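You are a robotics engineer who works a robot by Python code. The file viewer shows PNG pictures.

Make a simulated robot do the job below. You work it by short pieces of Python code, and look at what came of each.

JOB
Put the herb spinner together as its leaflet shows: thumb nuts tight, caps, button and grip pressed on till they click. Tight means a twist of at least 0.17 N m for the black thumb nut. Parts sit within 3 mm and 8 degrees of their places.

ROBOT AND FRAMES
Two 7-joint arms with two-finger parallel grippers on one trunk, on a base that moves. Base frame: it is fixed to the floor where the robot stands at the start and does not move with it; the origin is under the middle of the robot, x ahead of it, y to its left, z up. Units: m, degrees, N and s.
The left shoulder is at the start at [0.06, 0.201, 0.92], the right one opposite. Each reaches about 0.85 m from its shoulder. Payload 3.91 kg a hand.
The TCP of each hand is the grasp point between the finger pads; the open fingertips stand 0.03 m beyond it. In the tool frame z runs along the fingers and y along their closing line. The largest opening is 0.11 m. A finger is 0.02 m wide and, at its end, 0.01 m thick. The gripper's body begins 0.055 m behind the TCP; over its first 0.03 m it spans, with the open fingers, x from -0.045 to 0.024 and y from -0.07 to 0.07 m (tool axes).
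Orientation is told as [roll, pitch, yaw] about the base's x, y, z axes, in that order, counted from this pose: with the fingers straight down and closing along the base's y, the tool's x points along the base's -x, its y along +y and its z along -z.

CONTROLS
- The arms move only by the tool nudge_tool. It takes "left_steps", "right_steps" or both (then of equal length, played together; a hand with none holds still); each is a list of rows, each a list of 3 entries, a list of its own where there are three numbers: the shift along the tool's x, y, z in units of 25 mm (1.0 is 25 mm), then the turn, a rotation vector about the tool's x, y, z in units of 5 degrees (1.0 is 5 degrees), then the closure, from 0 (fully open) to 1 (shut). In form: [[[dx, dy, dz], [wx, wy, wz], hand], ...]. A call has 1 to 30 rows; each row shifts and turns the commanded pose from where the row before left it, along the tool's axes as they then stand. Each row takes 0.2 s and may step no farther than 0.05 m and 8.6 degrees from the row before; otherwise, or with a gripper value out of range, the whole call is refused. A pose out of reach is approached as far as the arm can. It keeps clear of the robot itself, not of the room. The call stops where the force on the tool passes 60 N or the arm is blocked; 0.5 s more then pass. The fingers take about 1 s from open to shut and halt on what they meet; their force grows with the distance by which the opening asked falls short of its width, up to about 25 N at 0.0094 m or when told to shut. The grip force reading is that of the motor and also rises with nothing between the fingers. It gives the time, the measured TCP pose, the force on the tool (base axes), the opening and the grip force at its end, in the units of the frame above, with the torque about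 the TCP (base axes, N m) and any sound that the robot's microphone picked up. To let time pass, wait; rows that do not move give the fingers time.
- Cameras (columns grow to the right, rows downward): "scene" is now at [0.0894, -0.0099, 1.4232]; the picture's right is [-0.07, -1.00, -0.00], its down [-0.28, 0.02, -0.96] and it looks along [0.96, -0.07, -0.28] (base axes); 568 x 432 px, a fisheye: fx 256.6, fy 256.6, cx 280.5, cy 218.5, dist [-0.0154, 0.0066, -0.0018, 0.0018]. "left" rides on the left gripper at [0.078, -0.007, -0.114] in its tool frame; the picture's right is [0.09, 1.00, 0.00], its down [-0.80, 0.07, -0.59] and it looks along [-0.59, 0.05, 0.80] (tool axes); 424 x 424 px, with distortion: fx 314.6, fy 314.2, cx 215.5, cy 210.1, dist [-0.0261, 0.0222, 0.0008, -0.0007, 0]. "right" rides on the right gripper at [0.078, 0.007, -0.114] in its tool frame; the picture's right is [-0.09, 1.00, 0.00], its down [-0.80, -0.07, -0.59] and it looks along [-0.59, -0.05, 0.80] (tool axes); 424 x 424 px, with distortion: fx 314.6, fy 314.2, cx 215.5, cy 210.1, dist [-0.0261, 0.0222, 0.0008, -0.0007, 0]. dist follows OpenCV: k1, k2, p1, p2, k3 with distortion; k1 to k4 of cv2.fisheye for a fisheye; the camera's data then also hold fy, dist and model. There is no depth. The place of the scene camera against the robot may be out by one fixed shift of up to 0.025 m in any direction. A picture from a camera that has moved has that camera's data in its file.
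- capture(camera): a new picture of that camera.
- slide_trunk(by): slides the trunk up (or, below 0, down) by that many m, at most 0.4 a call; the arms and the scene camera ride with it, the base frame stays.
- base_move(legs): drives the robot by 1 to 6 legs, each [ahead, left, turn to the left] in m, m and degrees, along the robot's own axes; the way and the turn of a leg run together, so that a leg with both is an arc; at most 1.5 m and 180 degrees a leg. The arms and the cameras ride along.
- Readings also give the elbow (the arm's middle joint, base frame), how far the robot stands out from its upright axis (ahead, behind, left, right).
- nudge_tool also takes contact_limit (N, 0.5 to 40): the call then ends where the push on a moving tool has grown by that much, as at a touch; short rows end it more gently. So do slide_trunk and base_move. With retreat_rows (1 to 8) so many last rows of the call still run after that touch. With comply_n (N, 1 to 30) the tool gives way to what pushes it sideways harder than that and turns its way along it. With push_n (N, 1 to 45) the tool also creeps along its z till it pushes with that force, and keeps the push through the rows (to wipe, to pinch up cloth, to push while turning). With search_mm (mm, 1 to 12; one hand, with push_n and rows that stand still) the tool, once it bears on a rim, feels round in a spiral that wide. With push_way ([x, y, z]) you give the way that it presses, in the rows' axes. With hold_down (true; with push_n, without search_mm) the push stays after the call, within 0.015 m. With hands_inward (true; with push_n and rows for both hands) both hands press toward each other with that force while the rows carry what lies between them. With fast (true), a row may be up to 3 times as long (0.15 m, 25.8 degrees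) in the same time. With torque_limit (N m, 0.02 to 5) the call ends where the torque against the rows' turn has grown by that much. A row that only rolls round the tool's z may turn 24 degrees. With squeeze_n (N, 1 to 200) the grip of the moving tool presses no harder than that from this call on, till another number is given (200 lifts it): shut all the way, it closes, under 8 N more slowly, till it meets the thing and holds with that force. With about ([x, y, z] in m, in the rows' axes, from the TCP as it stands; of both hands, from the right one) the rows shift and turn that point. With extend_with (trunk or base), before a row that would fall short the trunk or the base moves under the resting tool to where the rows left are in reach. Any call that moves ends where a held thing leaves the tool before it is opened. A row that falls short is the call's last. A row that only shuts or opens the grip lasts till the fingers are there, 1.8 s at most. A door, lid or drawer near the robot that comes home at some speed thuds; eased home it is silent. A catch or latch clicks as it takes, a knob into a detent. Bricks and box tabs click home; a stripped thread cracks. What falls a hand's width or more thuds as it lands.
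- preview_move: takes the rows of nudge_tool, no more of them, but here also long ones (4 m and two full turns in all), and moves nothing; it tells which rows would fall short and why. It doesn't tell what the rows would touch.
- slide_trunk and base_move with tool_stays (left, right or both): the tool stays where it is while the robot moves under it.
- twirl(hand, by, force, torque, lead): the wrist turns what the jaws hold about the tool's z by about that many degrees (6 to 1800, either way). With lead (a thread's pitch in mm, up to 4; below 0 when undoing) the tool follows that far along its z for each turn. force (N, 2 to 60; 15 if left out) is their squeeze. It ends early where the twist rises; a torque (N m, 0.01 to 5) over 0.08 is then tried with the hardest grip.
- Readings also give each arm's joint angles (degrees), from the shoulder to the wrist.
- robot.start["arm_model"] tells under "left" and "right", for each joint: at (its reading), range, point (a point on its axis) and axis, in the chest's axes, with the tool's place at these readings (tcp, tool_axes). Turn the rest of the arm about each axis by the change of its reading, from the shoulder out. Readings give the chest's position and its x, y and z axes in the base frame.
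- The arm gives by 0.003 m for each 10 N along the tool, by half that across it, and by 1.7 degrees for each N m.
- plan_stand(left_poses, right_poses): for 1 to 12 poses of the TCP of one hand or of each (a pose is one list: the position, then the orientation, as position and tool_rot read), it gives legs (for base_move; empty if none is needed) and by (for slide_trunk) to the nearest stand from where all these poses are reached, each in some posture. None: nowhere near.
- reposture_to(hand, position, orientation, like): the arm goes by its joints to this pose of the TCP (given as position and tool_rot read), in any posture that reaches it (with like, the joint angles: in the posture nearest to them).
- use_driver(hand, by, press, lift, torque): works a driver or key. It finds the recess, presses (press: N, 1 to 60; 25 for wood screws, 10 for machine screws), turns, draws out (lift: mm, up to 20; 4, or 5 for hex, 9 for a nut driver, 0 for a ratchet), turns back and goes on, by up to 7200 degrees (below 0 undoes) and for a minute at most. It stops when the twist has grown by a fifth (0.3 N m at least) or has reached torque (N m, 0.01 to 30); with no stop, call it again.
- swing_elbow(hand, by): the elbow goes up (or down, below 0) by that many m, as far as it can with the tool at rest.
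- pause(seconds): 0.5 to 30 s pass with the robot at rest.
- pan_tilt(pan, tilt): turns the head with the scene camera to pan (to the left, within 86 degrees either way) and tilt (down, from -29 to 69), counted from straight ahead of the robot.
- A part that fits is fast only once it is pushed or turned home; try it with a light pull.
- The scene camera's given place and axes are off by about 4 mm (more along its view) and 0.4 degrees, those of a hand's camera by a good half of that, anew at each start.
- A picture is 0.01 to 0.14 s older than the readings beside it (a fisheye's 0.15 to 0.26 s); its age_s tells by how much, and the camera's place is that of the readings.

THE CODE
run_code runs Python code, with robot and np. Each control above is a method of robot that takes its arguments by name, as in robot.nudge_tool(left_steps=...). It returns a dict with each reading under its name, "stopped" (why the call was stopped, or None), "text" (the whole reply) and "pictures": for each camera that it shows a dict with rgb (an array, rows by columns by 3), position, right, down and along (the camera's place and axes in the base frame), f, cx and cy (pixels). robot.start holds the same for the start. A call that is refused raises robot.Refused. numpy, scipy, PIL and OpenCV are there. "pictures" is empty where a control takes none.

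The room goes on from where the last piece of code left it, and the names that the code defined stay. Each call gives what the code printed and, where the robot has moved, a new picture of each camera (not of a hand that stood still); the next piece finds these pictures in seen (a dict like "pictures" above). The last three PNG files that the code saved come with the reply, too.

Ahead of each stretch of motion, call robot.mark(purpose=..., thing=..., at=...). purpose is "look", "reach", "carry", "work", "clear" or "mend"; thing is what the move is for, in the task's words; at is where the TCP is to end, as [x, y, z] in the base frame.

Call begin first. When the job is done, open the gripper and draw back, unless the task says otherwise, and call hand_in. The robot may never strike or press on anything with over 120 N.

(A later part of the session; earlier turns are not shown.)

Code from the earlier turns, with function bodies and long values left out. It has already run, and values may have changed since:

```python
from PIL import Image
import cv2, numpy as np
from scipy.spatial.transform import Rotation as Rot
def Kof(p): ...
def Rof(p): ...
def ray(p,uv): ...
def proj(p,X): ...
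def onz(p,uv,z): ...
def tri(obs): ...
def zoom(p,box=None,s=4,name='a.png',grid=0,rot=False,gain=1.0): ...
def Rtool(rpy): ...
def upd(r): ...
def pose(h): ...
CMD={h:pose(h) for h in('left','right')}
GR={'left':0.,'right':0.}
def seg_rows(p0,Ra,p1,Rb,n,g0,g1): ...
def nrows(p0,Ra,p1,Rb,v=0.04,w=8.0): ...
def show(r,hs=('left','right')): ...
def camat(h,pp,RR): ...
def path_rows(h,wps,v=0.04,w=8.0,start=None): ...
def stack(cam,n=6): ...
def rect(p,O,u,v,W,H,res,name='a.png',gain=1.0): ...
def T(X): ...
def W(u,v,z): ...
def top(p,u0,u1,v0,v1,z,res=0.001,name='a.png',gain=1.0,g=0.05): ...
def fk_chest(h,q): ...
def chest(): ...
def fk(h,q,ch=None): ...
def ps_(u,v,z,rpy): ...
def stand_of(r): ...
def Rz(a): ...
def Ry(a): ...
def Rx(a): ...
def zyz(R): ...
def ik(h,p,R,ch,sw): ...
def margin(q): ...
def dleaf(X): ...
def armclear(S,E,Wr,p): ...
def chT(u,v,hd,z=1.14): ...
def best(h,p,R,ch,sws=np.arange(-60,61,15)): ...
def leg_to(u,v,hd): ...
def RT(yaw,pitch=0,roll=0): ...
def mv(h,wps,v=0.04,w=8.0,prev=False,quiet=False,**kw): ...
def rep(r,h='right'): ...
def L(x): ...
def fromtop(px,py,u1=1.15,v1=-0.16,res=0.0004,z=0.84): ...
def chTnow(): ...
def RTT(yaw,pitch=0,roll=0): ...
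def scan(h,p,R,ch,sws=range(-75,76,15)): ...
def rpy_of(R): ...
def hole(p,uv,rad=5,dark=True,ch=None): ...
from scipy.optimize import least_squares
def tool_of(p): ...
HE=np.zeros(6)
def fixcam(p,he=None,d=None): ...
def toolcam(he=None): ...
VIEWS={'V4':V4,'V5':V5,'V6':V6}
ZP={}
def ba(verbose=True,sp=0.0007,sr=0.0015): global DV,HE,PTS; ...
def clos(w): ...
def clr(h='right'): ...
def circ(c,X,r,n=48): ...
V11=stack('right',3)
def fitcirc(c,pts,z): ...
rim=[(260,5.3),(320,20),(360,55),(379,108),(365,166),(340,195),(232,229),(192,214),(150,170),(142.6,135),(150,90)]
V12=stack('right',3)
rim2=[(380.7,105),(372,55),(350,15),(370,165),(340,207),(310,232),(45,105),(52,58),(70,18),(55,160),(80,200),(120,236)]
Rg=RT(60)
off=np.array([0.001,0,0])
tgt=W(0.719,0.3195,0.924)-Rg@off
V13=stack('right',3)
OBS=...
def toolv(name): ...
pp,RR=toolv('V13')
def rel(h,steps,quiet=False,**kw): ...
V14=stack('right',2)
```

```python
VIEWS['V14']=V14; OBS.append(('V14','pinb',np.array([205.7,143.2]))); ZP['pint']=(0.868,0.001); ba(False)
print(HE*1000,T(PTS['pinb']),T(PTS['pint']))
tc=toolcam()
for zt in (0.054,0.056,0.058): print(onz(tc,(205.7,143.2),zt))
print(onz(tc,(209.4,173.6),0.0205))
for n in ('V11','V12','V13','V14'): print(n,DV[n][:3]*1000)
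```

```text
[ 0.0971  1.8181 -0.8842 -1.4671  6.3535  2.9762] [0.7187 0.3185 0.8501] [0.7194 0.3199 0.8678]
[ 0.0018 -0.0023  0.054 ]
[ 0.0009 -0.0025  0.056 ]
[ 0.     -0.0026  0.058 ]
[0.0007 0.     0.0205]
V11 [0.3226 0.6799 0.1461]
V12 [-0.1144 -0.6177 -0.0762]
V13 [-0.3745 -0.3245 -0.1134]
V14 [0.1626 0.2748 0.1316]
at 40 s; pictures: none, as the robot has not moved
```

```python
robot.mark(purpose='carry',thing='brass bush',at=L(W(0.72,0.32,0.875)))
r=rel('right',[((0.0006,-0.0025,-0.0005),2),((0,0,0.028),12)],contact_limit=4)
V15=stack('right',2); zoom(V15,(160,110,260,220),9,'a.png',10); print(T(tool_of(V15)[0]))
```

```text
t 43.4 stop: stopped in row 14 (right hand): the force on the tool changed by as much as was asked; the commanded pose now lies on the row's line, as far along as the tool got | T [0.7189 0.3204 0.8761] rpy [-0.1  0.  60.1] err [0. 0. 0.] F [ 0.1 -0.2 -0.1] M [ 0.   -0.04 -0.04] w 0.0183 gf 25.3
   q [17.0, 60.7, 14.8, 70.2, -41.8, 54.1, 23.9] elb [0.693 0.067 1.266] chest [ 0.248 -0.118  1.139]
   stopped in row 14 (right hand) : the force on the tool changed by as much as was asked; the commanded pose now lies on the row's line, as far along as the tool got
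[0.7207 0.3203 0.8759]
at 43 s; pictures: scene, right, a.png
```

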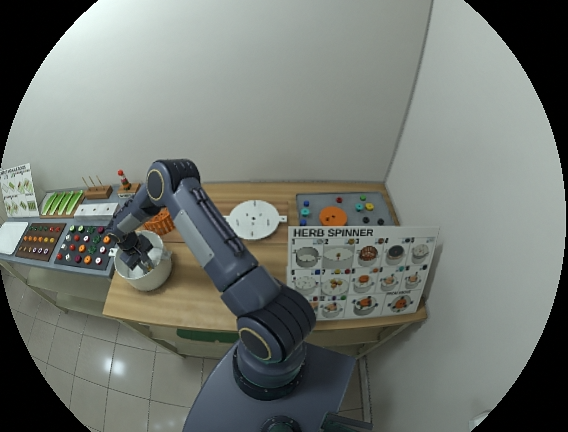

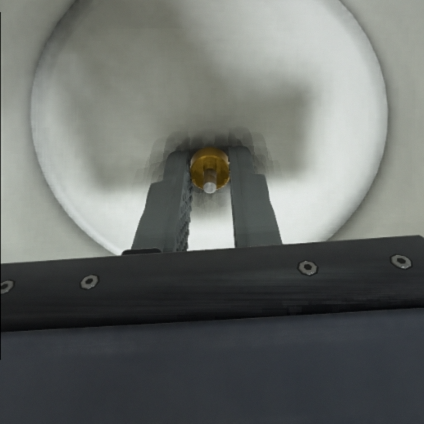

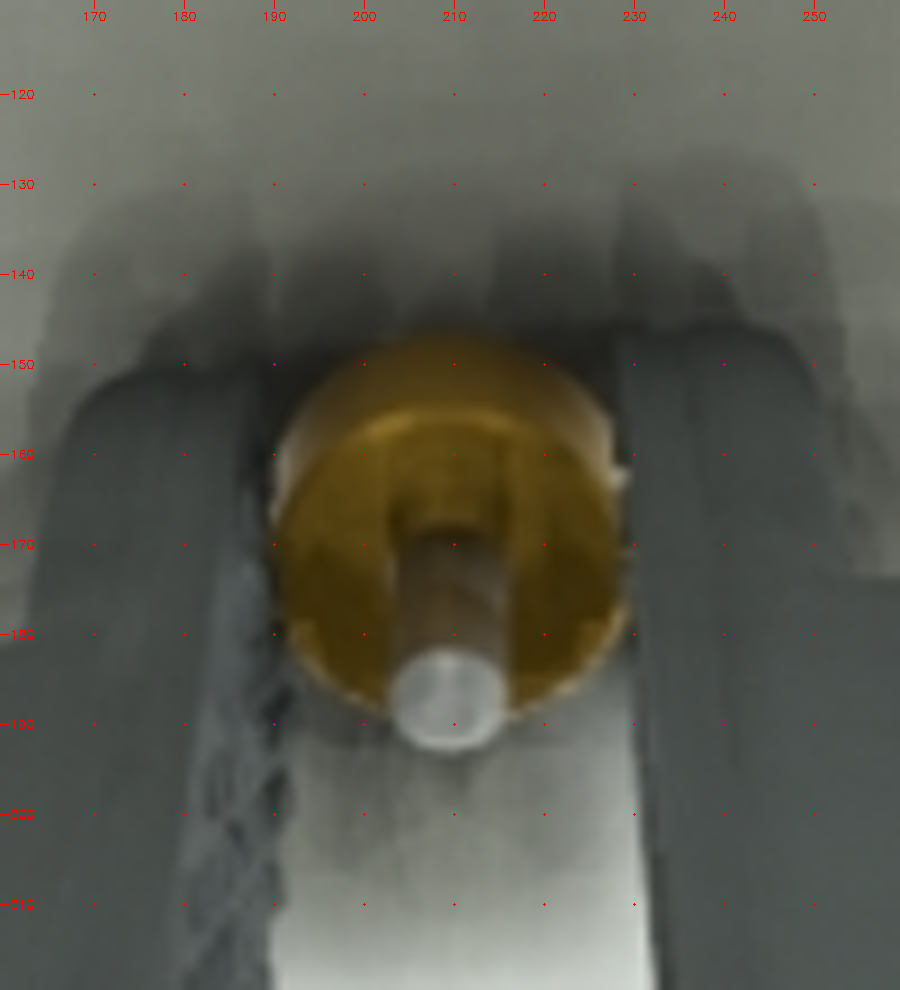

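```python
PIN=W(0.7203,0.321,0.8695)
robot.mark(purpose='clear',thing='brass bush',at=L(W(0.72,0.32,1.02)))
r=rel('right',[((0,0,0),1,clos(0.032))],quiet=True)
c=fixcam(V11); c2=fixcam(V12)
rimb=[(31,240),(40,222),(60,207),(90,200.5),(120,204),(135,211)]
for z in (0.92,0.93,0.94): print(fitcirc(c,rimb,z))
CMD['right']=(tool_of(V15)[0]*0.5+0.5*CMD['right'][0],CMD['right'][1])
p=CMD['right'][0]
robot.mark(purpose='reach',thing='basket',at=L(W(0.89,0.28,0.95)))
r=mv('right',[(p+[0,0,0.13],None),(W(0.86,0.25,1.06),RT(40))],prev=True); clr()
V16=stack('right',3); VIEWS['V16']=V16; zoom(V16,(0,0,424,260),3.5,'a.png',20)
```

```text
(array([0.9485, 0.3379, 0.92  ]), np.float64(0.086), 0.88)
(array([0.9383, 0.3331, 0.93  ]), np.float64(0.0827), 0.85)
(array([0.9281, 0.3283, 0.94  ]), np.float64(0.0795), 0.82)
t 46.3 stop: None | T [0.8602 0.2485 1.0608] rpy [ 0.2  0.  40.4] err [ 0.2 -1.5  0.8] F [ 0.3 -0.4  0.2] M [-0.02 -0.02  0.  ] w 0.0323 gf 0.1
   q [25.3, 43.7, 15.3, 56.1, -30.5, 77.4, 18.4] elb [ 0.701 -0.014  1.337] chest [ 0.248 -0.119  1.14 ]
   leaflet clearance 0.215 swivel 31 reach 0.574
at 46 s; pictures: scene, right, a.png
```

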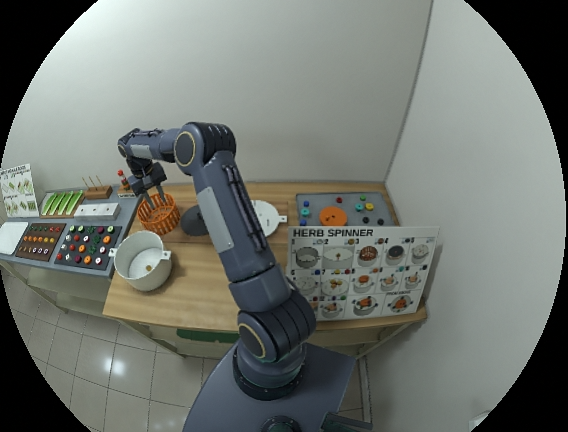

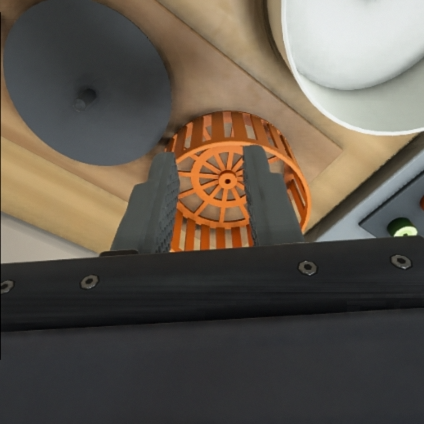

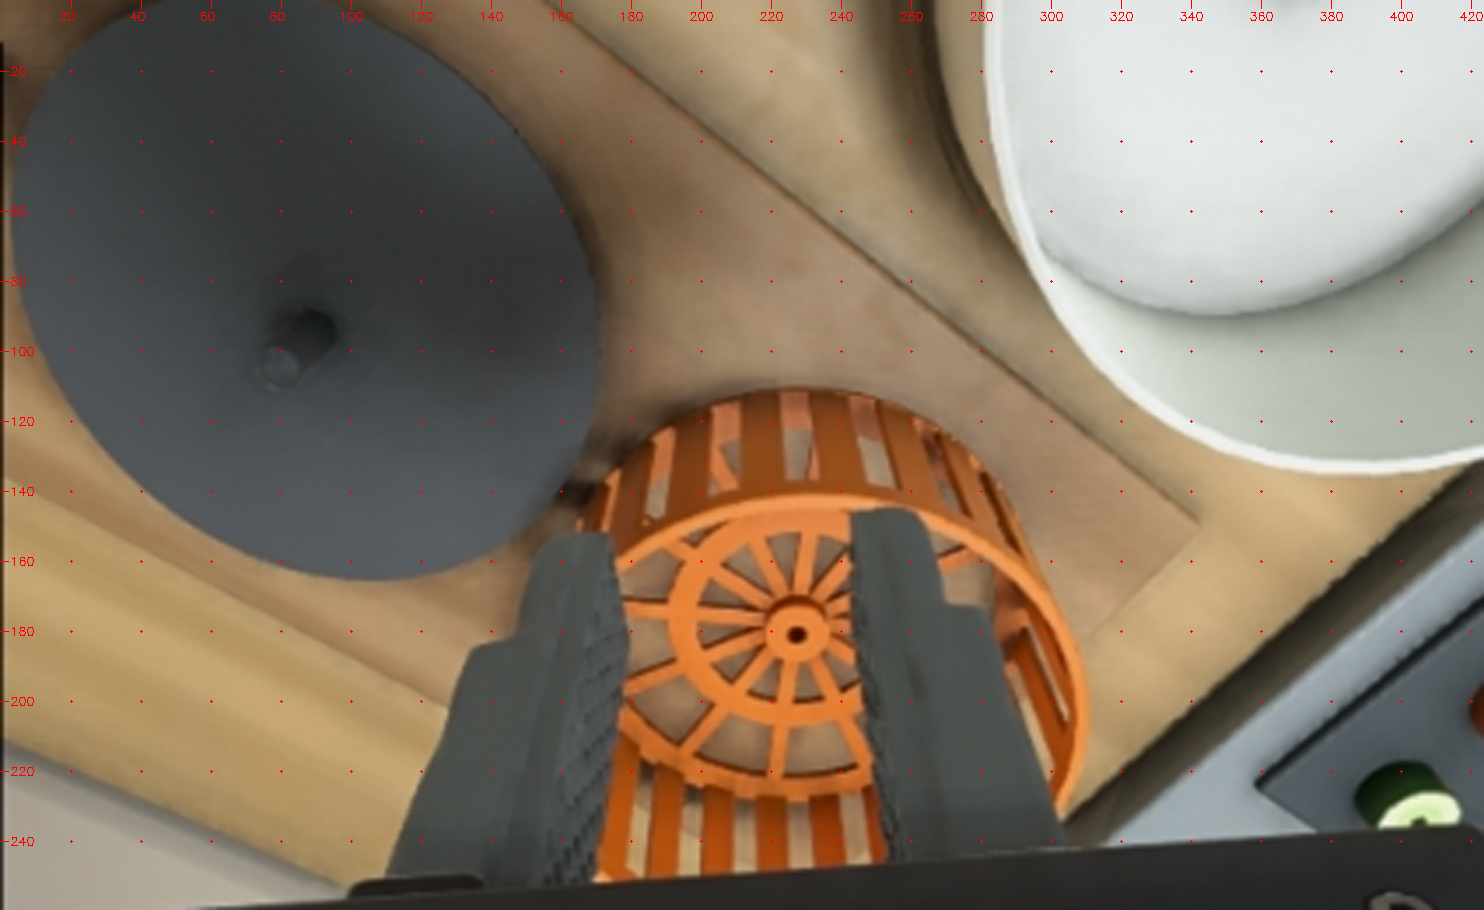

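```python
from scipy.ndimage import map_coordinates, gaussian_filter
OBS+=[('V16','bask',hole(V16,(227,180.7),4)),('V16','dtop',np.array([79.0,104.8])),('V10','dtop',np.array([409.8,166.3])),('V16','dbase',np.array([89.3,94.5])),('V10','dbase',np.array([395.5,153.5]))]
ZP['pinb']=(0.845,0.001); ZP['pint']=(0.8695,0.001); ba(False)
for n in ('bask','dtop','dbase','pinb','pint'): print(n,T(PTS[n]))
def cam(name): return fixcam(VIEWS[name],d=DV.get(name))
def multicirc(obs,x0,fixz=None,fixxy=None):
    """obs: list of (cam, pts); fits a level circle"""
    def f(x):
        z=x[2] if fixz is None else fixz; cxy=x[:2] if fixxy is None else fixxy
        return np.concatenate([np.linalg.norm(np.atleast_2d(onz(c,p,z))[:,:2]-cxy,axis=1)-x[3] for c,p in obs])*1000
    s=least_squares(f,x0,x_scale=0.001,loss='soft_l1',f_scale=0.5); x=s.x.copy()
    if fixz is not None: x[2]=fixz
    if fixxy is not None: x[:2]=fixxy
    return x,np.sqrt(np.mean(s.fun**2))
rb16=[(178,157),(195,147.3),(215,141.5),(235,140.5),(270,148),(290,161),(305,181),(311,205),(308,224)]
rb16i=[(182,159.5),(197,150.5),(215,145),(235,144),(272,153),(288,164),(301,182),(306.5,205)]
x,e=multicirc([(cam('V16'),rb16),(cam('V11'),rimb)],np.r_[PTS['bask'][:2],0.925,0.084]); print(T(x[:3]),x[3],e)
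x,e=multicirc([(cam('V16'),rb16),(cam('V11'),rimb)],np.r_[PTS['bask'][:2],0.925,0.084],fixxy=PTS['bask'][:2]); print(T(x[:3]),x[3],e); zb=x[2]
x,e=multicirc([(cam('V16'),rb16i)],np.r_[PTS['bask'][:2],0.925,0.084],fixxy=PTS['bask'][:2],fixz=zb); print(T(x[:3]),x[3],e)
x,e=multicirc([(cam('V16'),[(190,118),(227,110),(260,116),(280,130)])],np.r_[PTS['bask'][:2],0.925,0.084],fixxy=PTS['bask'][:2],fixz=0.844); print('bottom',T(x[:3]),x[3],e)
d16=[(2.7,60),(12,22),(120,9.5),(150,40),(171,100),(160,140),(105,165.5),(60,155),(20,118)]
d10=[(321.5,165),(330,132),(360,97),(400,78.5),(340,200),(378,210.5),(410,205)]
x,e=multicirc([(cam('V16'),d16),(cam('V10'),d10)],np.r_[PTS['dbase'],0.08]); print('disc',T(x[:3]),x[3],e)
x,e=multicirc([(cam('V11'),rim),(cam('V12'),rim2),(cam('V16'),[(280.5,20),(283.5,50),(297,87),(320,113),(350,130),(385,135.5),(415,133)])],np.r_[PIN[:2],0.95,0.093]); print('bowl rim',T(x[:3]),x[3],e)
x,e=multicirc([(cam('V12'),[(375,105),(51,105),(366,55),(58,58),(335,205),(85,199)])],np.r_[x],fixz=x[2]); print('bowl inner',T(x[:3]),x[3],e)
```

```text
bask [0.9413 0.3294 0.8621]
dtop [0.94   0.1605 0.8901]
dbase [0.9403 0.1602 0.8594]
pinb [0.7198 0.3201 0.8453]
pint [0.7193 0.3197 0.8691]
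[0.9437 0.3314 0.924 ] 0.08110204444537976 1.0041940006226926
[0.9413 0.3294 0.9267] 0.07955953949099918 1.1320051487060423
[0.9413 0.3294 0.9267] 0.07588913337373941 0.45843278737453175
bottom [0.9413 0.3294 0.844 ] 0.07903881911316957 1.099940725363836
disc [0.9396 0.1599 0.858 ] 0.0809979957841747 1.3106461536159666
bowl rim [0.7199 0.3206 0.9442] 0.09536497543033416 0.7991485482894092
bowl inner [0.7191 0.3195 0.9442] 0.09206004198400401 0.20098999845544144
at 46 s; pictures: none, as the robot has not moved
```

```python
zoom(V16,(195,150,260,215),14,'a.png',5)
zoom(V12,(15,205,85,260),14,'b.png',5)
zoom(V11,(85,195,145,250),14,'c.png',5);
```

```text
at 46 s; pictures: a.png, b.png, c.png
```

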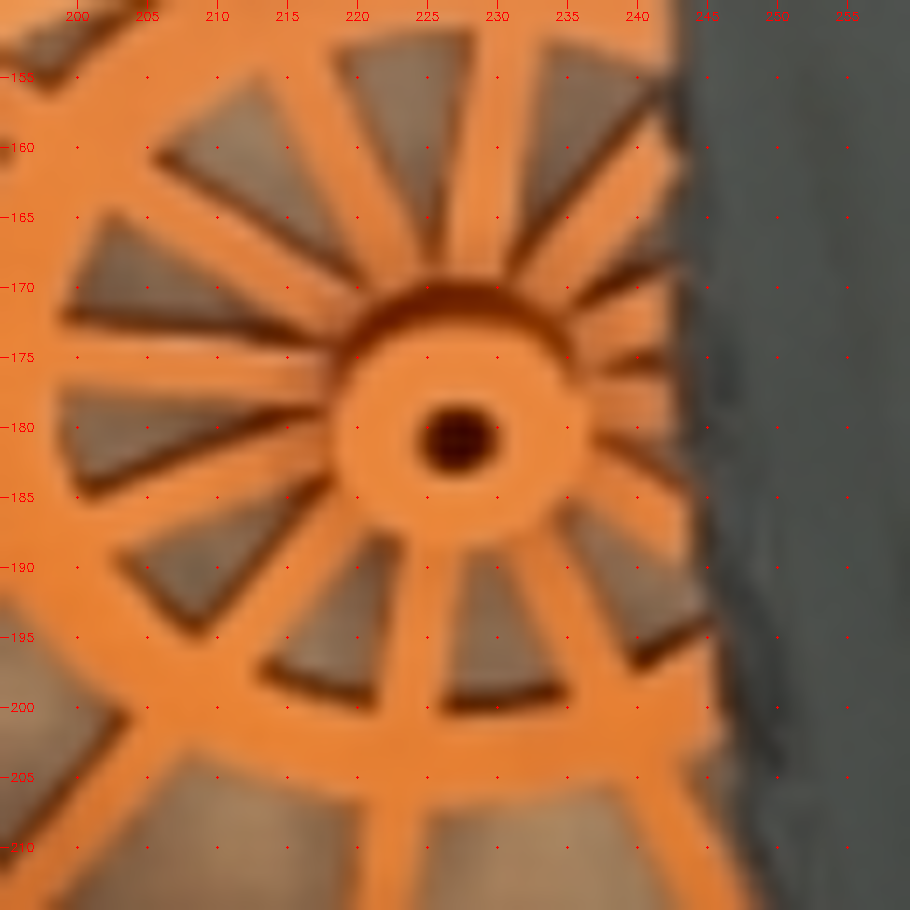

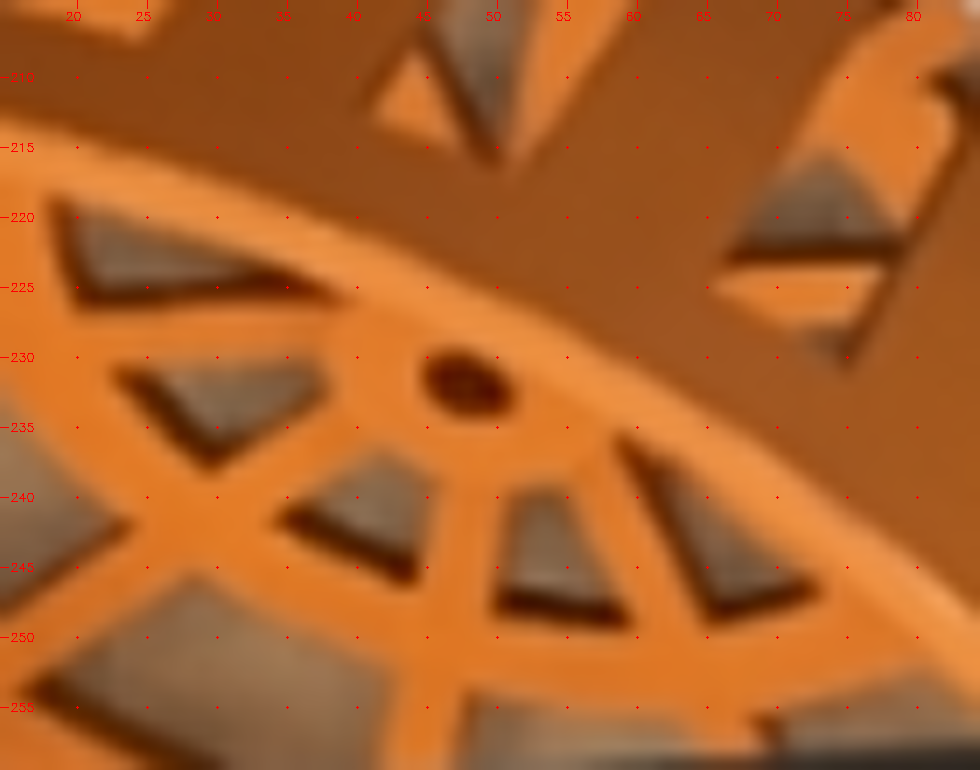

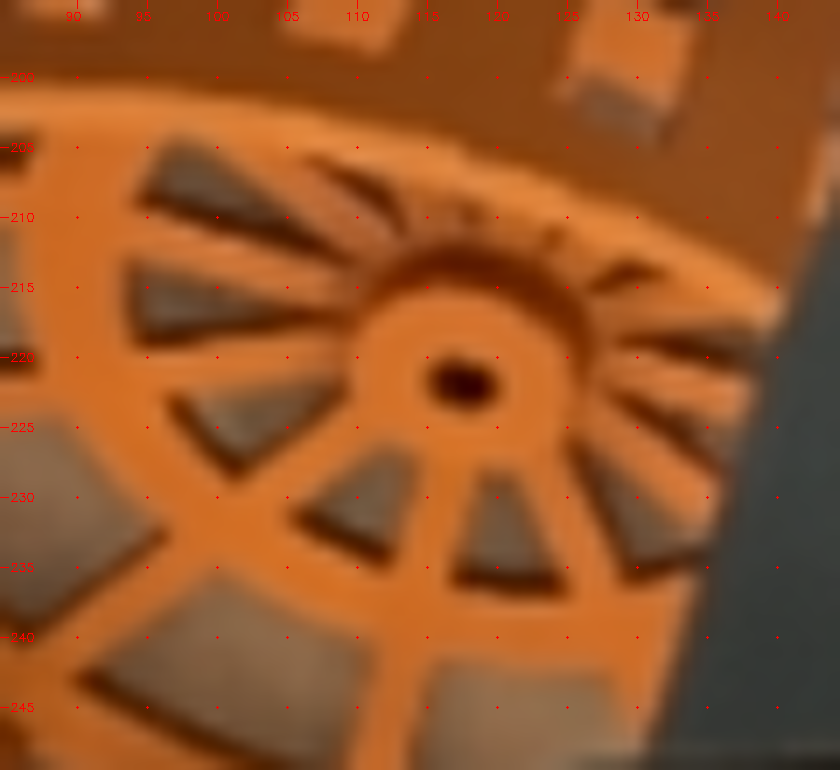

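```python
X=PTS['bask']
robot.mark(purpose='reach',thing='basket',at=L([X[0],X[1],0.885]))
lg=leg_to(0.244,-0.04,67.7); print(lg)
r=upd(robot.base_move(legs=[lg])); CMD['right']=pose('right'); rep(r); print(r['robot x, y, heading'])
Rg=RT(40)
r=mv('right',[((X[0],X[1],0.99),Rg,clos(0.038)),((X[0],X[1],0.925),Rg,None,3),((X[0],X[1],0.918),Rg,None,1)],prev=True); clr()
V17=stack('right',3); VIEWS['V17']=V17; zoom(V17,(140,80,280,210),7,'a.png',10); print(T(tool_of(V17)[0]))
```

```text
[0.0732845483751474, 0.03255171483991797, 0.1000000000000065]
t 47.9 stop: None | T [0.8558 0.3283 1.0612] rpy [ 0.2  0.2 39.9] err [0. 0. 0.] F [ 0.2 -0.4  0.4] M [ 0.02  0.02 -0.01] w 0.0323 gf 0.0
   q [25.3, 43.8, 15.2, 56.1, -30.4, 77.4, 18.8] elb [0.698 0.068 1.334] chest [ 0.246 -0.041  1.139]
[0.2266, -0.1089, 50.7]
t 49.7 stop: None | T [0.9414 0.3301 0.9152] rpy [ 0.   0.1 40. ] err [ 0.1  0.6 -2.8] F [ 0.2  0.6 -0.2] M [0.01 0.01 0.  ] w 0.0375 gf 0.1
   q [31.2, 66.9, 12.4, 32.2, -30.5, 73.8, 7.2] elb [0.737 0.109 1.208] chest [ 0.246 -0.041  1.139]
   leaflet clearance 0.236 swivel 29 reach 0.625
[0.9423 0.3312 0.9149]
at 50 s; pictures: scene, right, left, a.png
```

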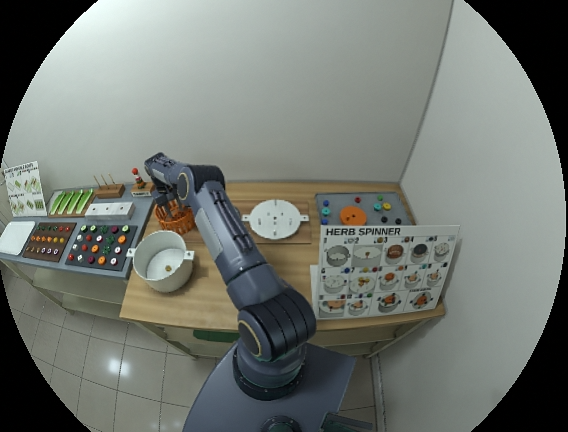

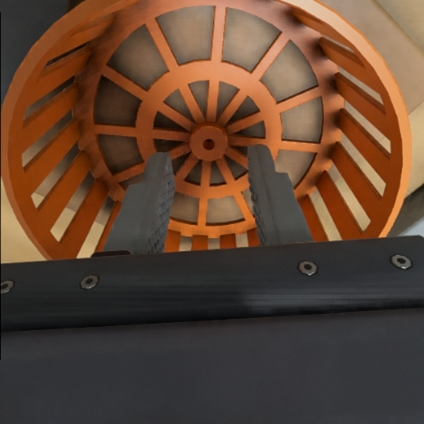

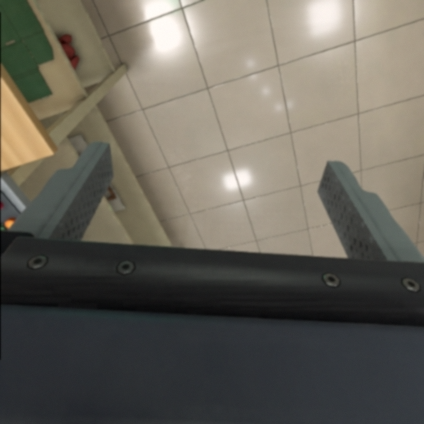

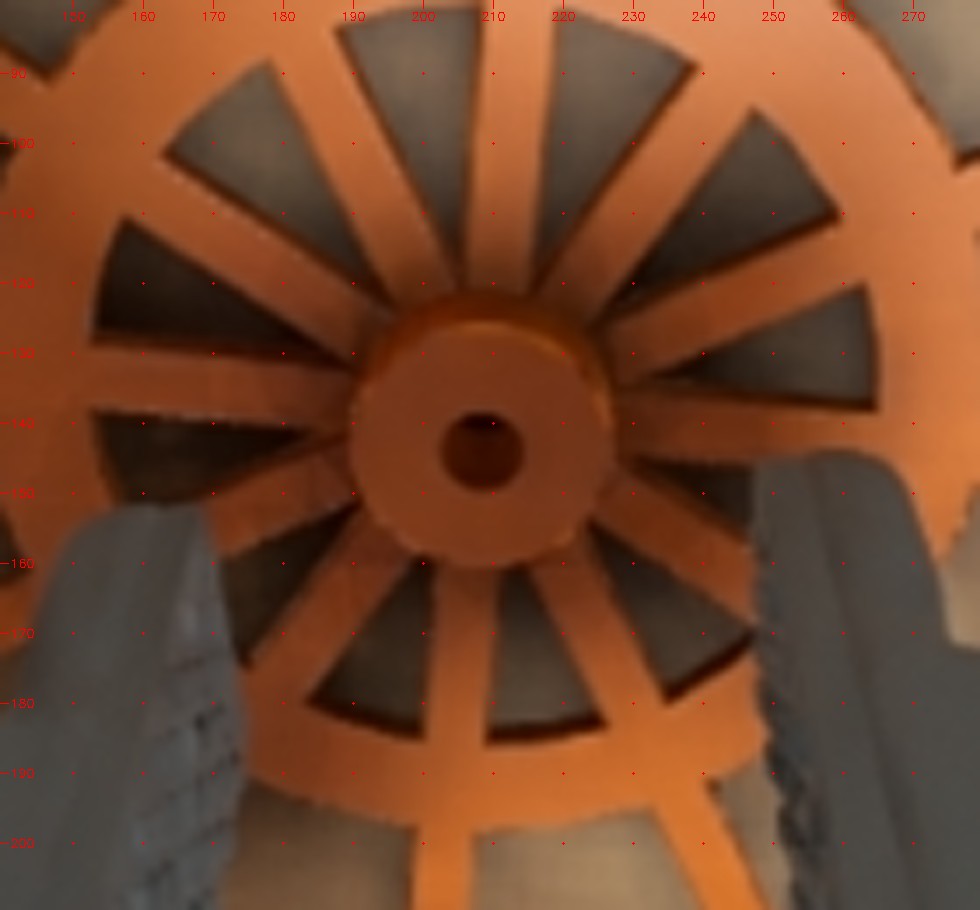

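```python
OBS.append(('V17','bask',np.array([208.3,144.1]))); ba(False); X=PTS['bask']; print(T(X),DV['V17'][:3]*1000, HE[:3]*1000)
def sync(h='right',name=None):
    """best guess of where the tool is, from the latest readings and picture"""
    p,R=pose(h); return p,R
CMD['right']=(CMD['right'][0]+np.array([0,0,-0.001]),Rg)
r=mv('right',[((X[0],X[1],0.897),Rg,None,2)],quiet=True)
r=mv('right',[((X[0],X[1],0.878),Rg,None,8)],contact_limit=3)
V18=stack('right',2); VIEWS['V18']=V18; zoom(V18,(140,100,280,230),7,'a.png',10); print(T(tool_of(V18)[0]))
```

```text
[0.9416 0.3295 0.8618] [-0.0756  0.0273 -0.0299] [ 0.043   1.9069 -0.6169]
t 52.8 stop: stopped in row 8 (right hand): the force on the tool changed by as much as was asked; the commanded pose now lies on the row's line, as far along as the tool got | T [0.9435 0.3299 0.8807] rpy [ 0.   0.1 40. ] err [0. 0. 0.] F [0.3 0.5 0.3] M [ 0.01 -0.01 -0.02] w 0.0375 gf 0.1
   q [31.9, 70.5, 11.9, 30.5, -30.4, 71.4, 6.7] elb [0.737 0.114 1.187] chest [ 0.246 -0.041  1.139]
   stopped in row 8 (right hand) : the force on the tool changed by as much as was asked; the commanded pose now lies on the row's line, as far along as the tool got
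[0.9437 0.3308 0.8811]
at 53 s; pictures: scene, right, a.png
```

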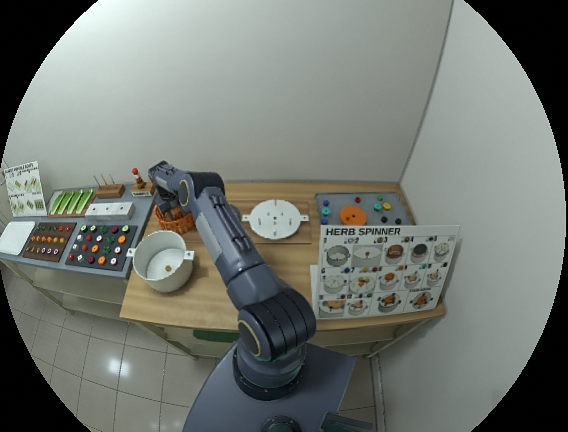

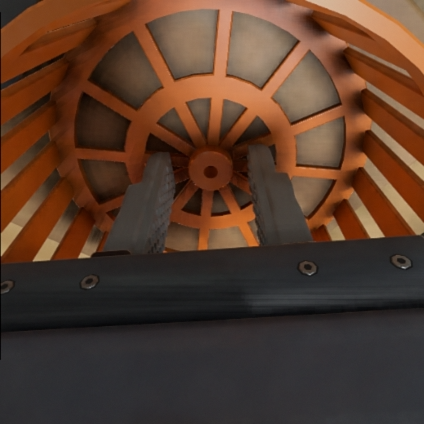

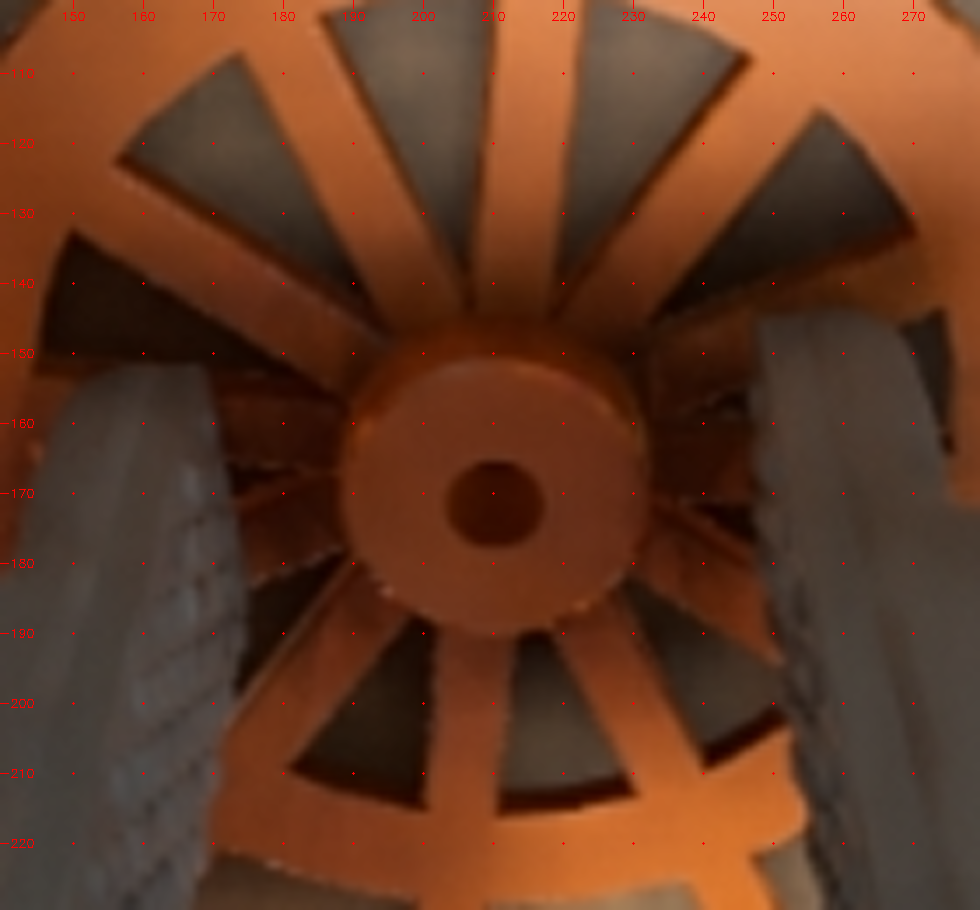

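```python
CMD['right']=(CMD['right'][0],Rg); p=CMD['right'][0].copy()
r=rel('right',[((0.0005,0,-0.0005),1),((0,0,0),1,1.0)])
robot.mark(purpose='carry',thing='basket',at=L([PIN[0],PIN[1],0.889]))
r=mv('right',[(p+[0,0,0.02],Rg,None,2),(W(0.925,0.33,1.015),Rg),(W(0.87,0.328,1.025),RT(43),None,2),((PIN[0],PIN[1],1.015),RT(55)),((PIN[0],PIN[1],1.0),RT(55),None,2)],v=0.035,prev=True); clr()
V19=stack('right',3); VIEWS['V19']=V19; zoom(V19,(140,60,280,210),7,'a.png',10); print(T(tool_of(V19)[0]),proj(fixcam(V19),PIN))
```

```text
t 53.7 stop: None | T [0.9413 0.3295 0.8818] rpy [ 0.   0.1 40. ] err [-1.8 -0.   0.6] F [-0.5  0.   1.1] M [ 0.02  0.05 -0.01] w 0.0216 gf 25.0
   q [31.9, 70.3, 11.9, 31.0, -30.4, 71.3, 6.8] elb [0.74  0.112 1.191] chest [ 0.246 -0.041  1.139]
t 57.1 stop: None | T [0.7193 0.3221 1.002 ] rpy [-0.3 -0.1 54.9] err [-1.   1.1  2. ] F [-0.2 -0.4 -1.7] M [ 0.    0.   -0.02] w 0.0216 gf 25.6
   q [18.2, 37.1, 13.9, 87.5, -34.0, 58.4, 24.4] elb [0.67  0.061 1.37 ] chest [ 0.245 -0.041  1.139]
   leaflet clearance 0.266 swivel 28 reach 0.47
[0.7189 0.3219 1.001 ] [208.7431 103.203 ]
at 57 s; pictures: scene, right, a.png
```

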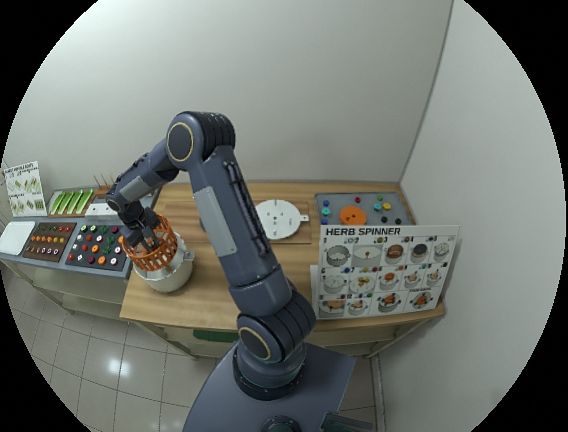

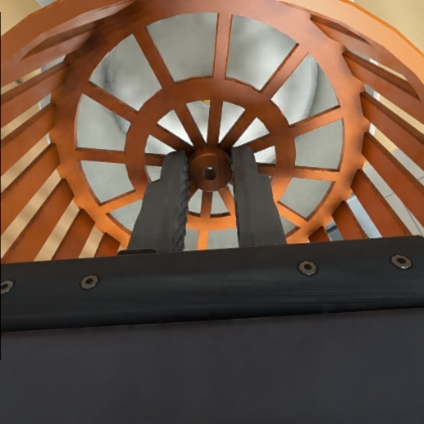

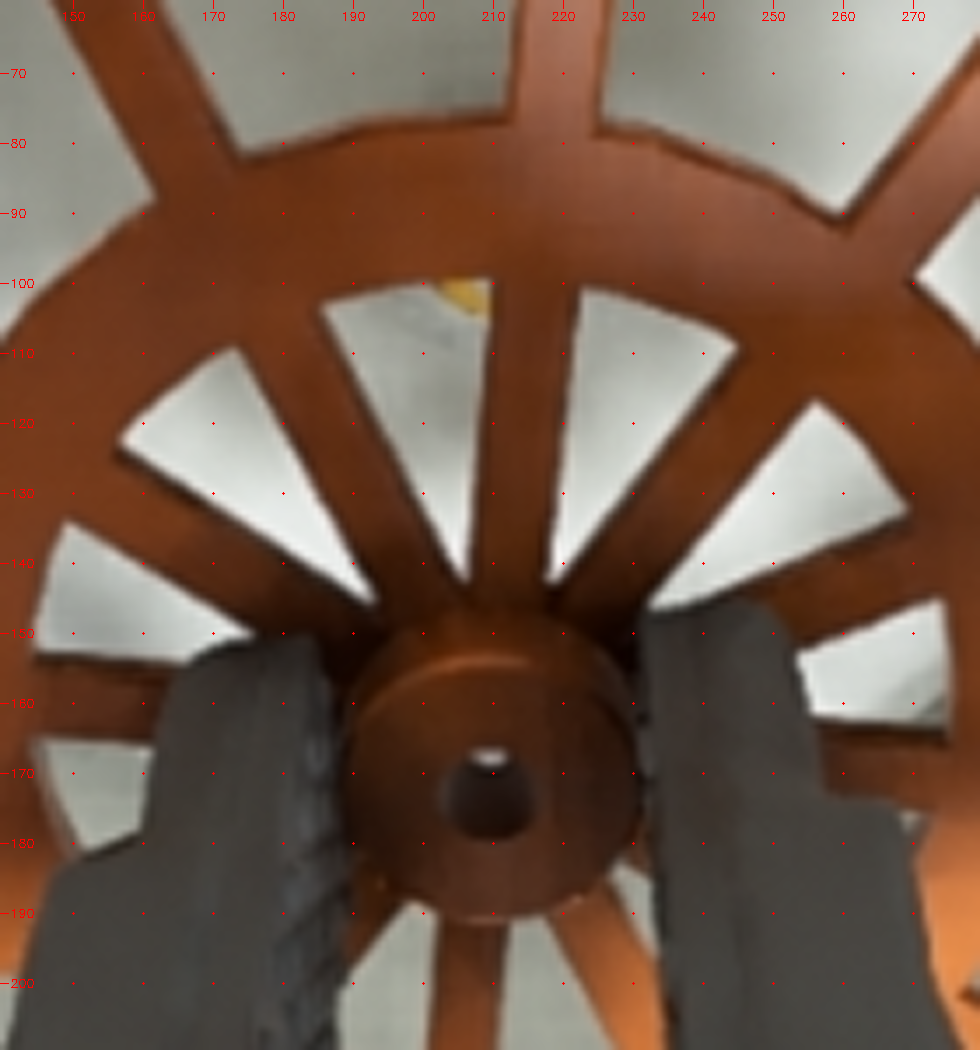

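```python
def overlay(p,curves,box,s,name='a.png',grid=10,gain=1.0):
    im=zoom(p,box,s,None,grid,gain=gain).copy(); x0,y0=max(int(box[0]),0),max(int(box[1]),0)
    for c in curves:
        for u,v in np.atleast_2d(c): cv2.circle(im,(int(round((u-x0+.5)*s)),int(round((v-y0+.5)*s))),1,(0,255,255),-1)
    Image.fromarray(im).save(name)
c=fixcam(V19); print(proj(c,[PIN[0],PIN[1],0.855]))
overlay(V19,[circ(c,np.r_[PIN[:2],0.855],0.01,24),circ(c,PIN,0.003,10)],(180,70,240,130),14,'b.png')
r=mv('right',[((PIN[0],PIN[1],0.94),RT(55),None,3),((PIN[0],PIN[1],0.932),RT(55),None,2)]); 
V20=stack('right',3); VIEWS['V20']=V20; c=fixcam(V20); print(T(tool_of(V20)[0]))
overlay(V20,[circ(c,np.r_[PIN[:2],0.855],0.01,24),circ(c,PIN,0.003,10)],(170,95,250,185),11,'a.png')
```

```text
[208.9383  97.5275]
t 58.5 stop: None | T [0.7185 0.3225 0.9336] rpy [-0.3 -0.1 54.9] err [-1.8  1.5  1.6] F [ 0.2  0.9 -0.9] M [-0.01 -0.01 -0.02] w 0.0216 gf 25.6
   q [18.7, 44.0, 10.7, 89.0, -37.0, 49.5, 26.5] elb [0.68  0.082 1.342] chest [ 0.246 -0.041  1.139]
[0.7193 0.3222 0.9337]
at 59 s; pictures: scene, right, b.png, a.png
```

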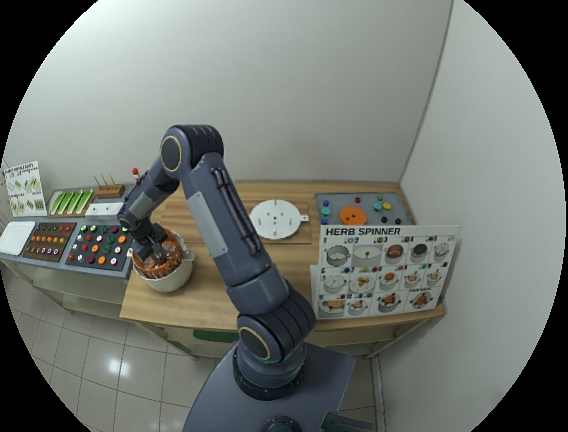

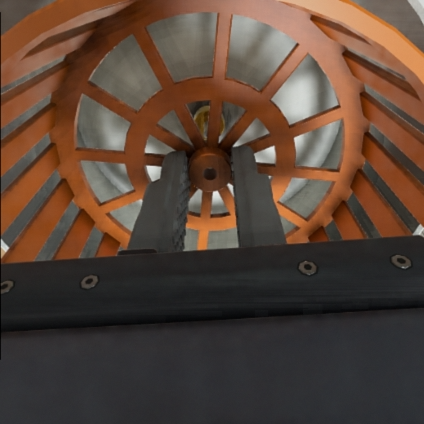

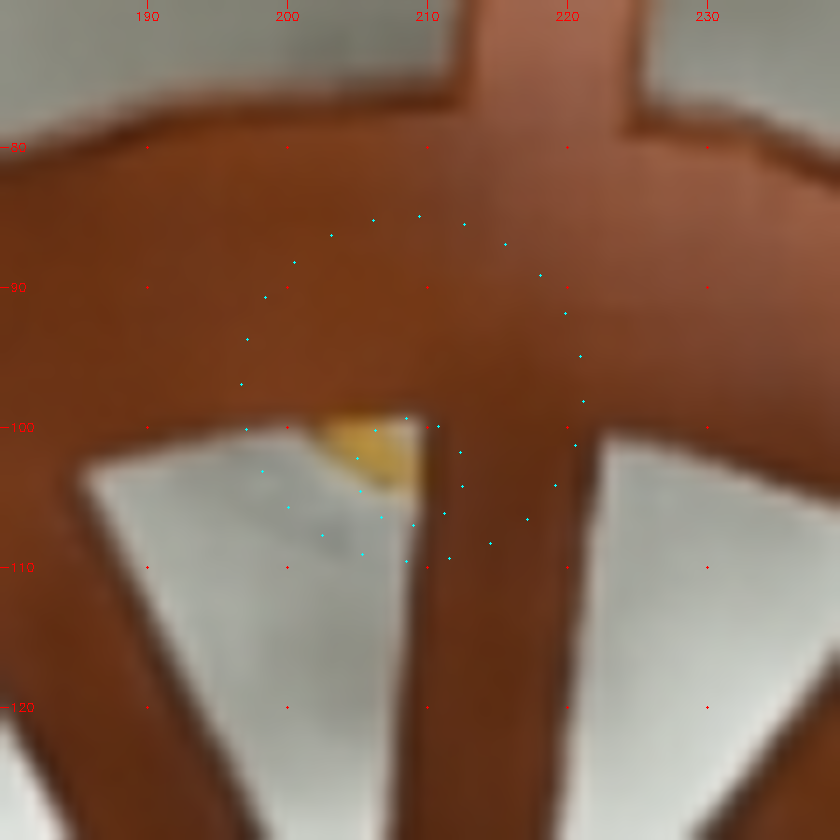

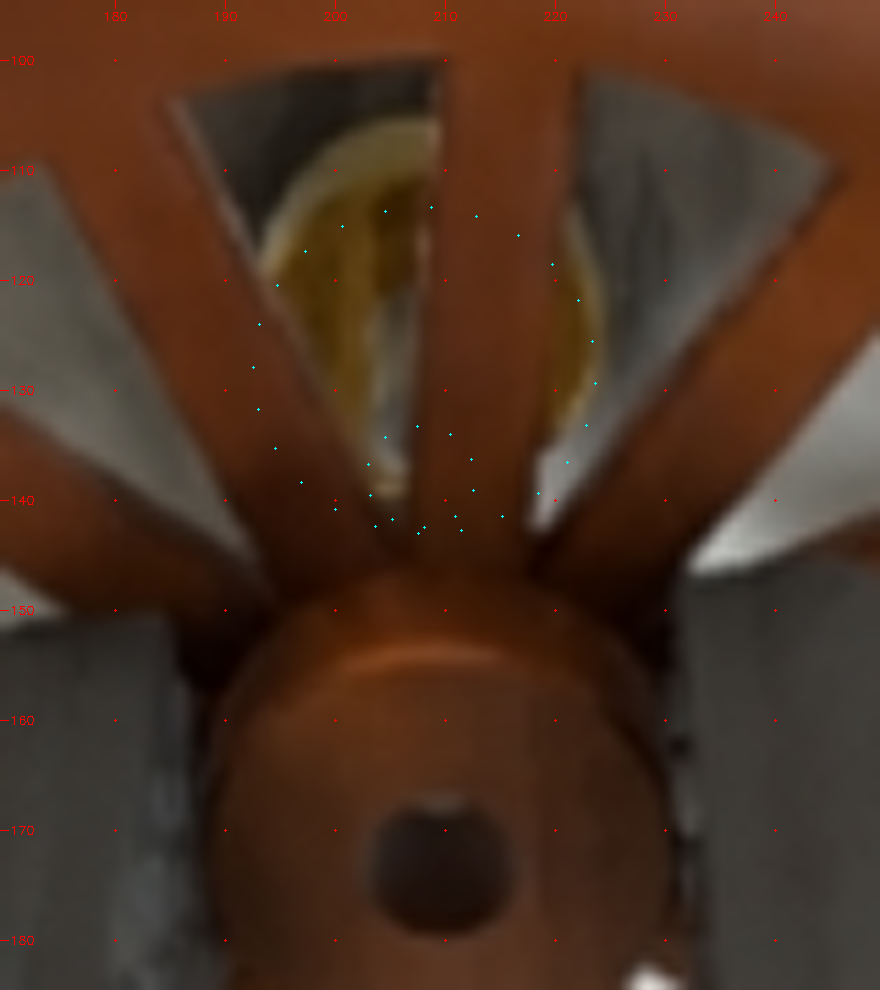

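```python
tc=toolcam()
x,e=multicirc([(fixcam(V20),[(224.5,125),(223.5,119),(221.5,114.5),(222.5,131),(220,135),(205,110.3),(199,113.5),(194.5,119)])],np.r_[PIN[:2],0.855,0.01],fixz=0.855); print(T(x[:3]),x[3],e)
pp,RR=tool_of(V20); d=RR.T@(x[:3]-pp); hub=onz(tc,(209.5,173.2),0.0225); print(d,hub)
# vertical drop, expressed in the world
hubw=pp+RR@np.array([hub[0],hub[1],0.034]); corr=np.r_[(x[:2]-hubw[:2]),0]; print(T(corr)*1000)
p=CMD['right'][0]+corr
r=mv('right',[(p+[0,0,-0.024],None,None,3)],quiet=True)
r=mv('right',[(p+[0,0,-0.048],None,None,10)],contact_limit=4)
V21=stack('right',2); zoom(V21,(160,110,260,220),9,'a.png',10); print(T(tool_of(V21)[0]))
```

```text
[0.718  0.3195 0.855 ] 0.009763873257586876 0.1983639706573606
[ 0.0032 -0.0003  0.0787] [-0.0002 -0.      0.0225]
[-1.6007 -2.902   0.    ]
t 61.4 stop: stopped in row 6 (right hand): the force on the tool changed by as much as was asked; the commanded pose now lies on the row's line, as far along as the tool got | T [0.7172 0.319  0.9017] rpy [-0.3 -0.3 54.7] err [0. 0. 0.] F [ 2.1  0.6 -2.5] M [ 0.04 -0.09 -0.01] w 0.0216 gf 24.9
   q [19.9, 47.6, 10.3, 89.6, -40.2, 45.5, 28.8] elb [0.69  0.098 1.326] chest [ 0.245 -0.041  1.14 ]
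   stopped in row 6 (right hand) : the force on the tool changed by as much as was asked; the commanded pose now lies on the row's line, as far along as the tool got
[0.7187 0.3183 0.9011]
at 61 s; pictures: scene, right, a.png
```

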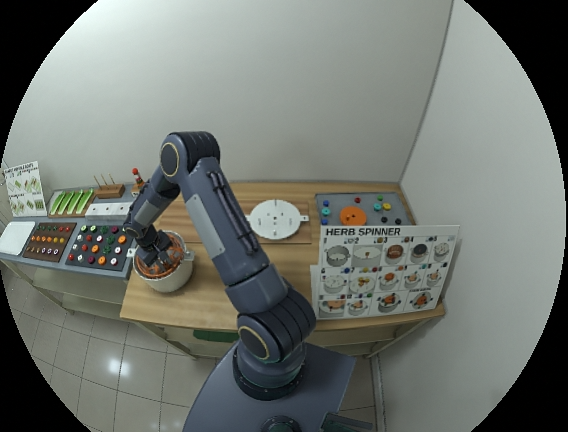

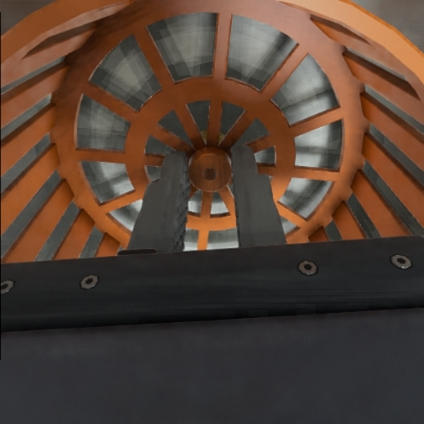

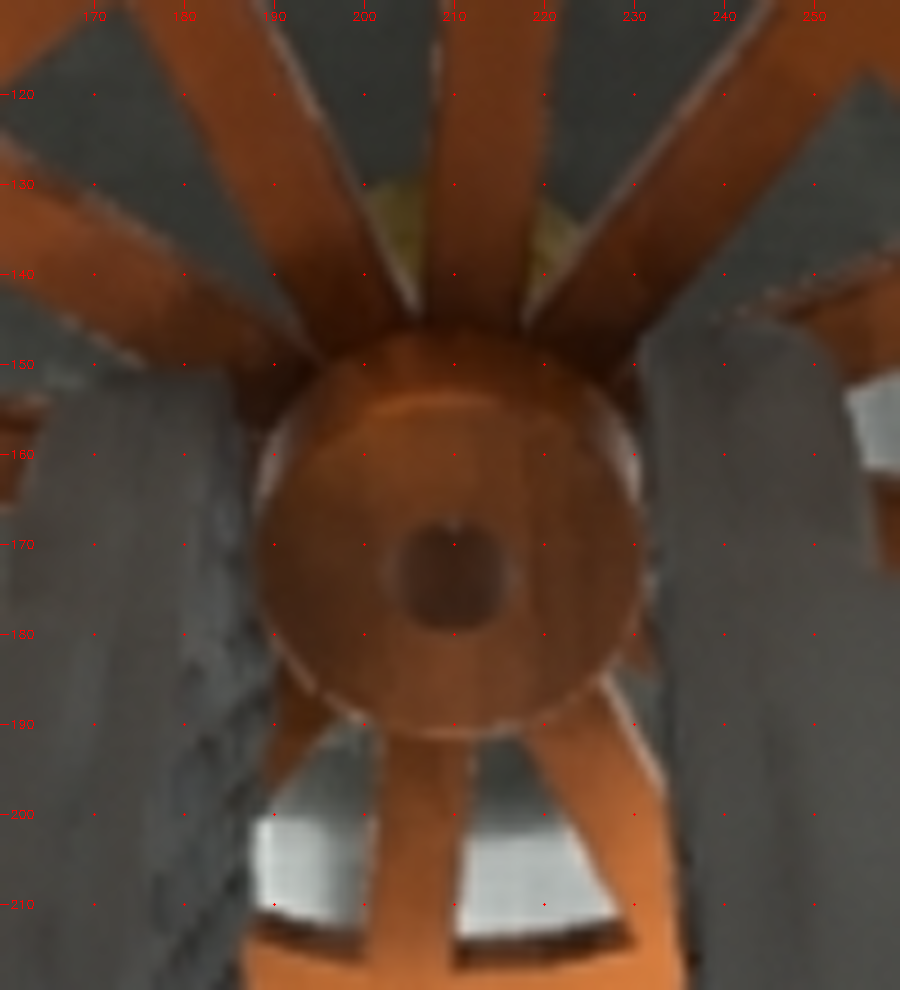

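```python
p=CMD['right'][0]; CMD['right']=(p,RT(55))
r=mv('right',[(p+W(0.0006,0.0002,0),None,None,1),(p+W(0.0006,0.0002,-0.016),None,None,8)],contact_limit=7)
V22=stack('right',2); zoom(V22,(160,110,260,220),9,'a.png',10); print(T(tool_of(V22)[0]))
```

```text
t 63.9 stop: stopped in row 9 (right hand): the force on the tool changed by as much as was asked; the commanded pose now lies on the row's line, as far along as the tool got | T [0.7184 0.3181 0.8879] rpy [-0.2 -0.2 54.7] err [0. 0. 0.] F [ 2.1  1.8 -0.4] M [ 0.   -0.01 -0.01] w 0.0216 gf 24.7
   q [20.0, 49.1, 9.7, 89.2, -40.6, 44.3, 29.0] elb [0.691 0.1   1.318] chest [ 0.245 -0.041  1.14 ]
   stopped in row 9 (right hand) : the force on the tool changed by as much as was asked; the commanded pose now lies on the row's line, as far along as the tool got
[0.7178 0.319  0.8887]
at 64 s; pictures: scene, right, a.png
```

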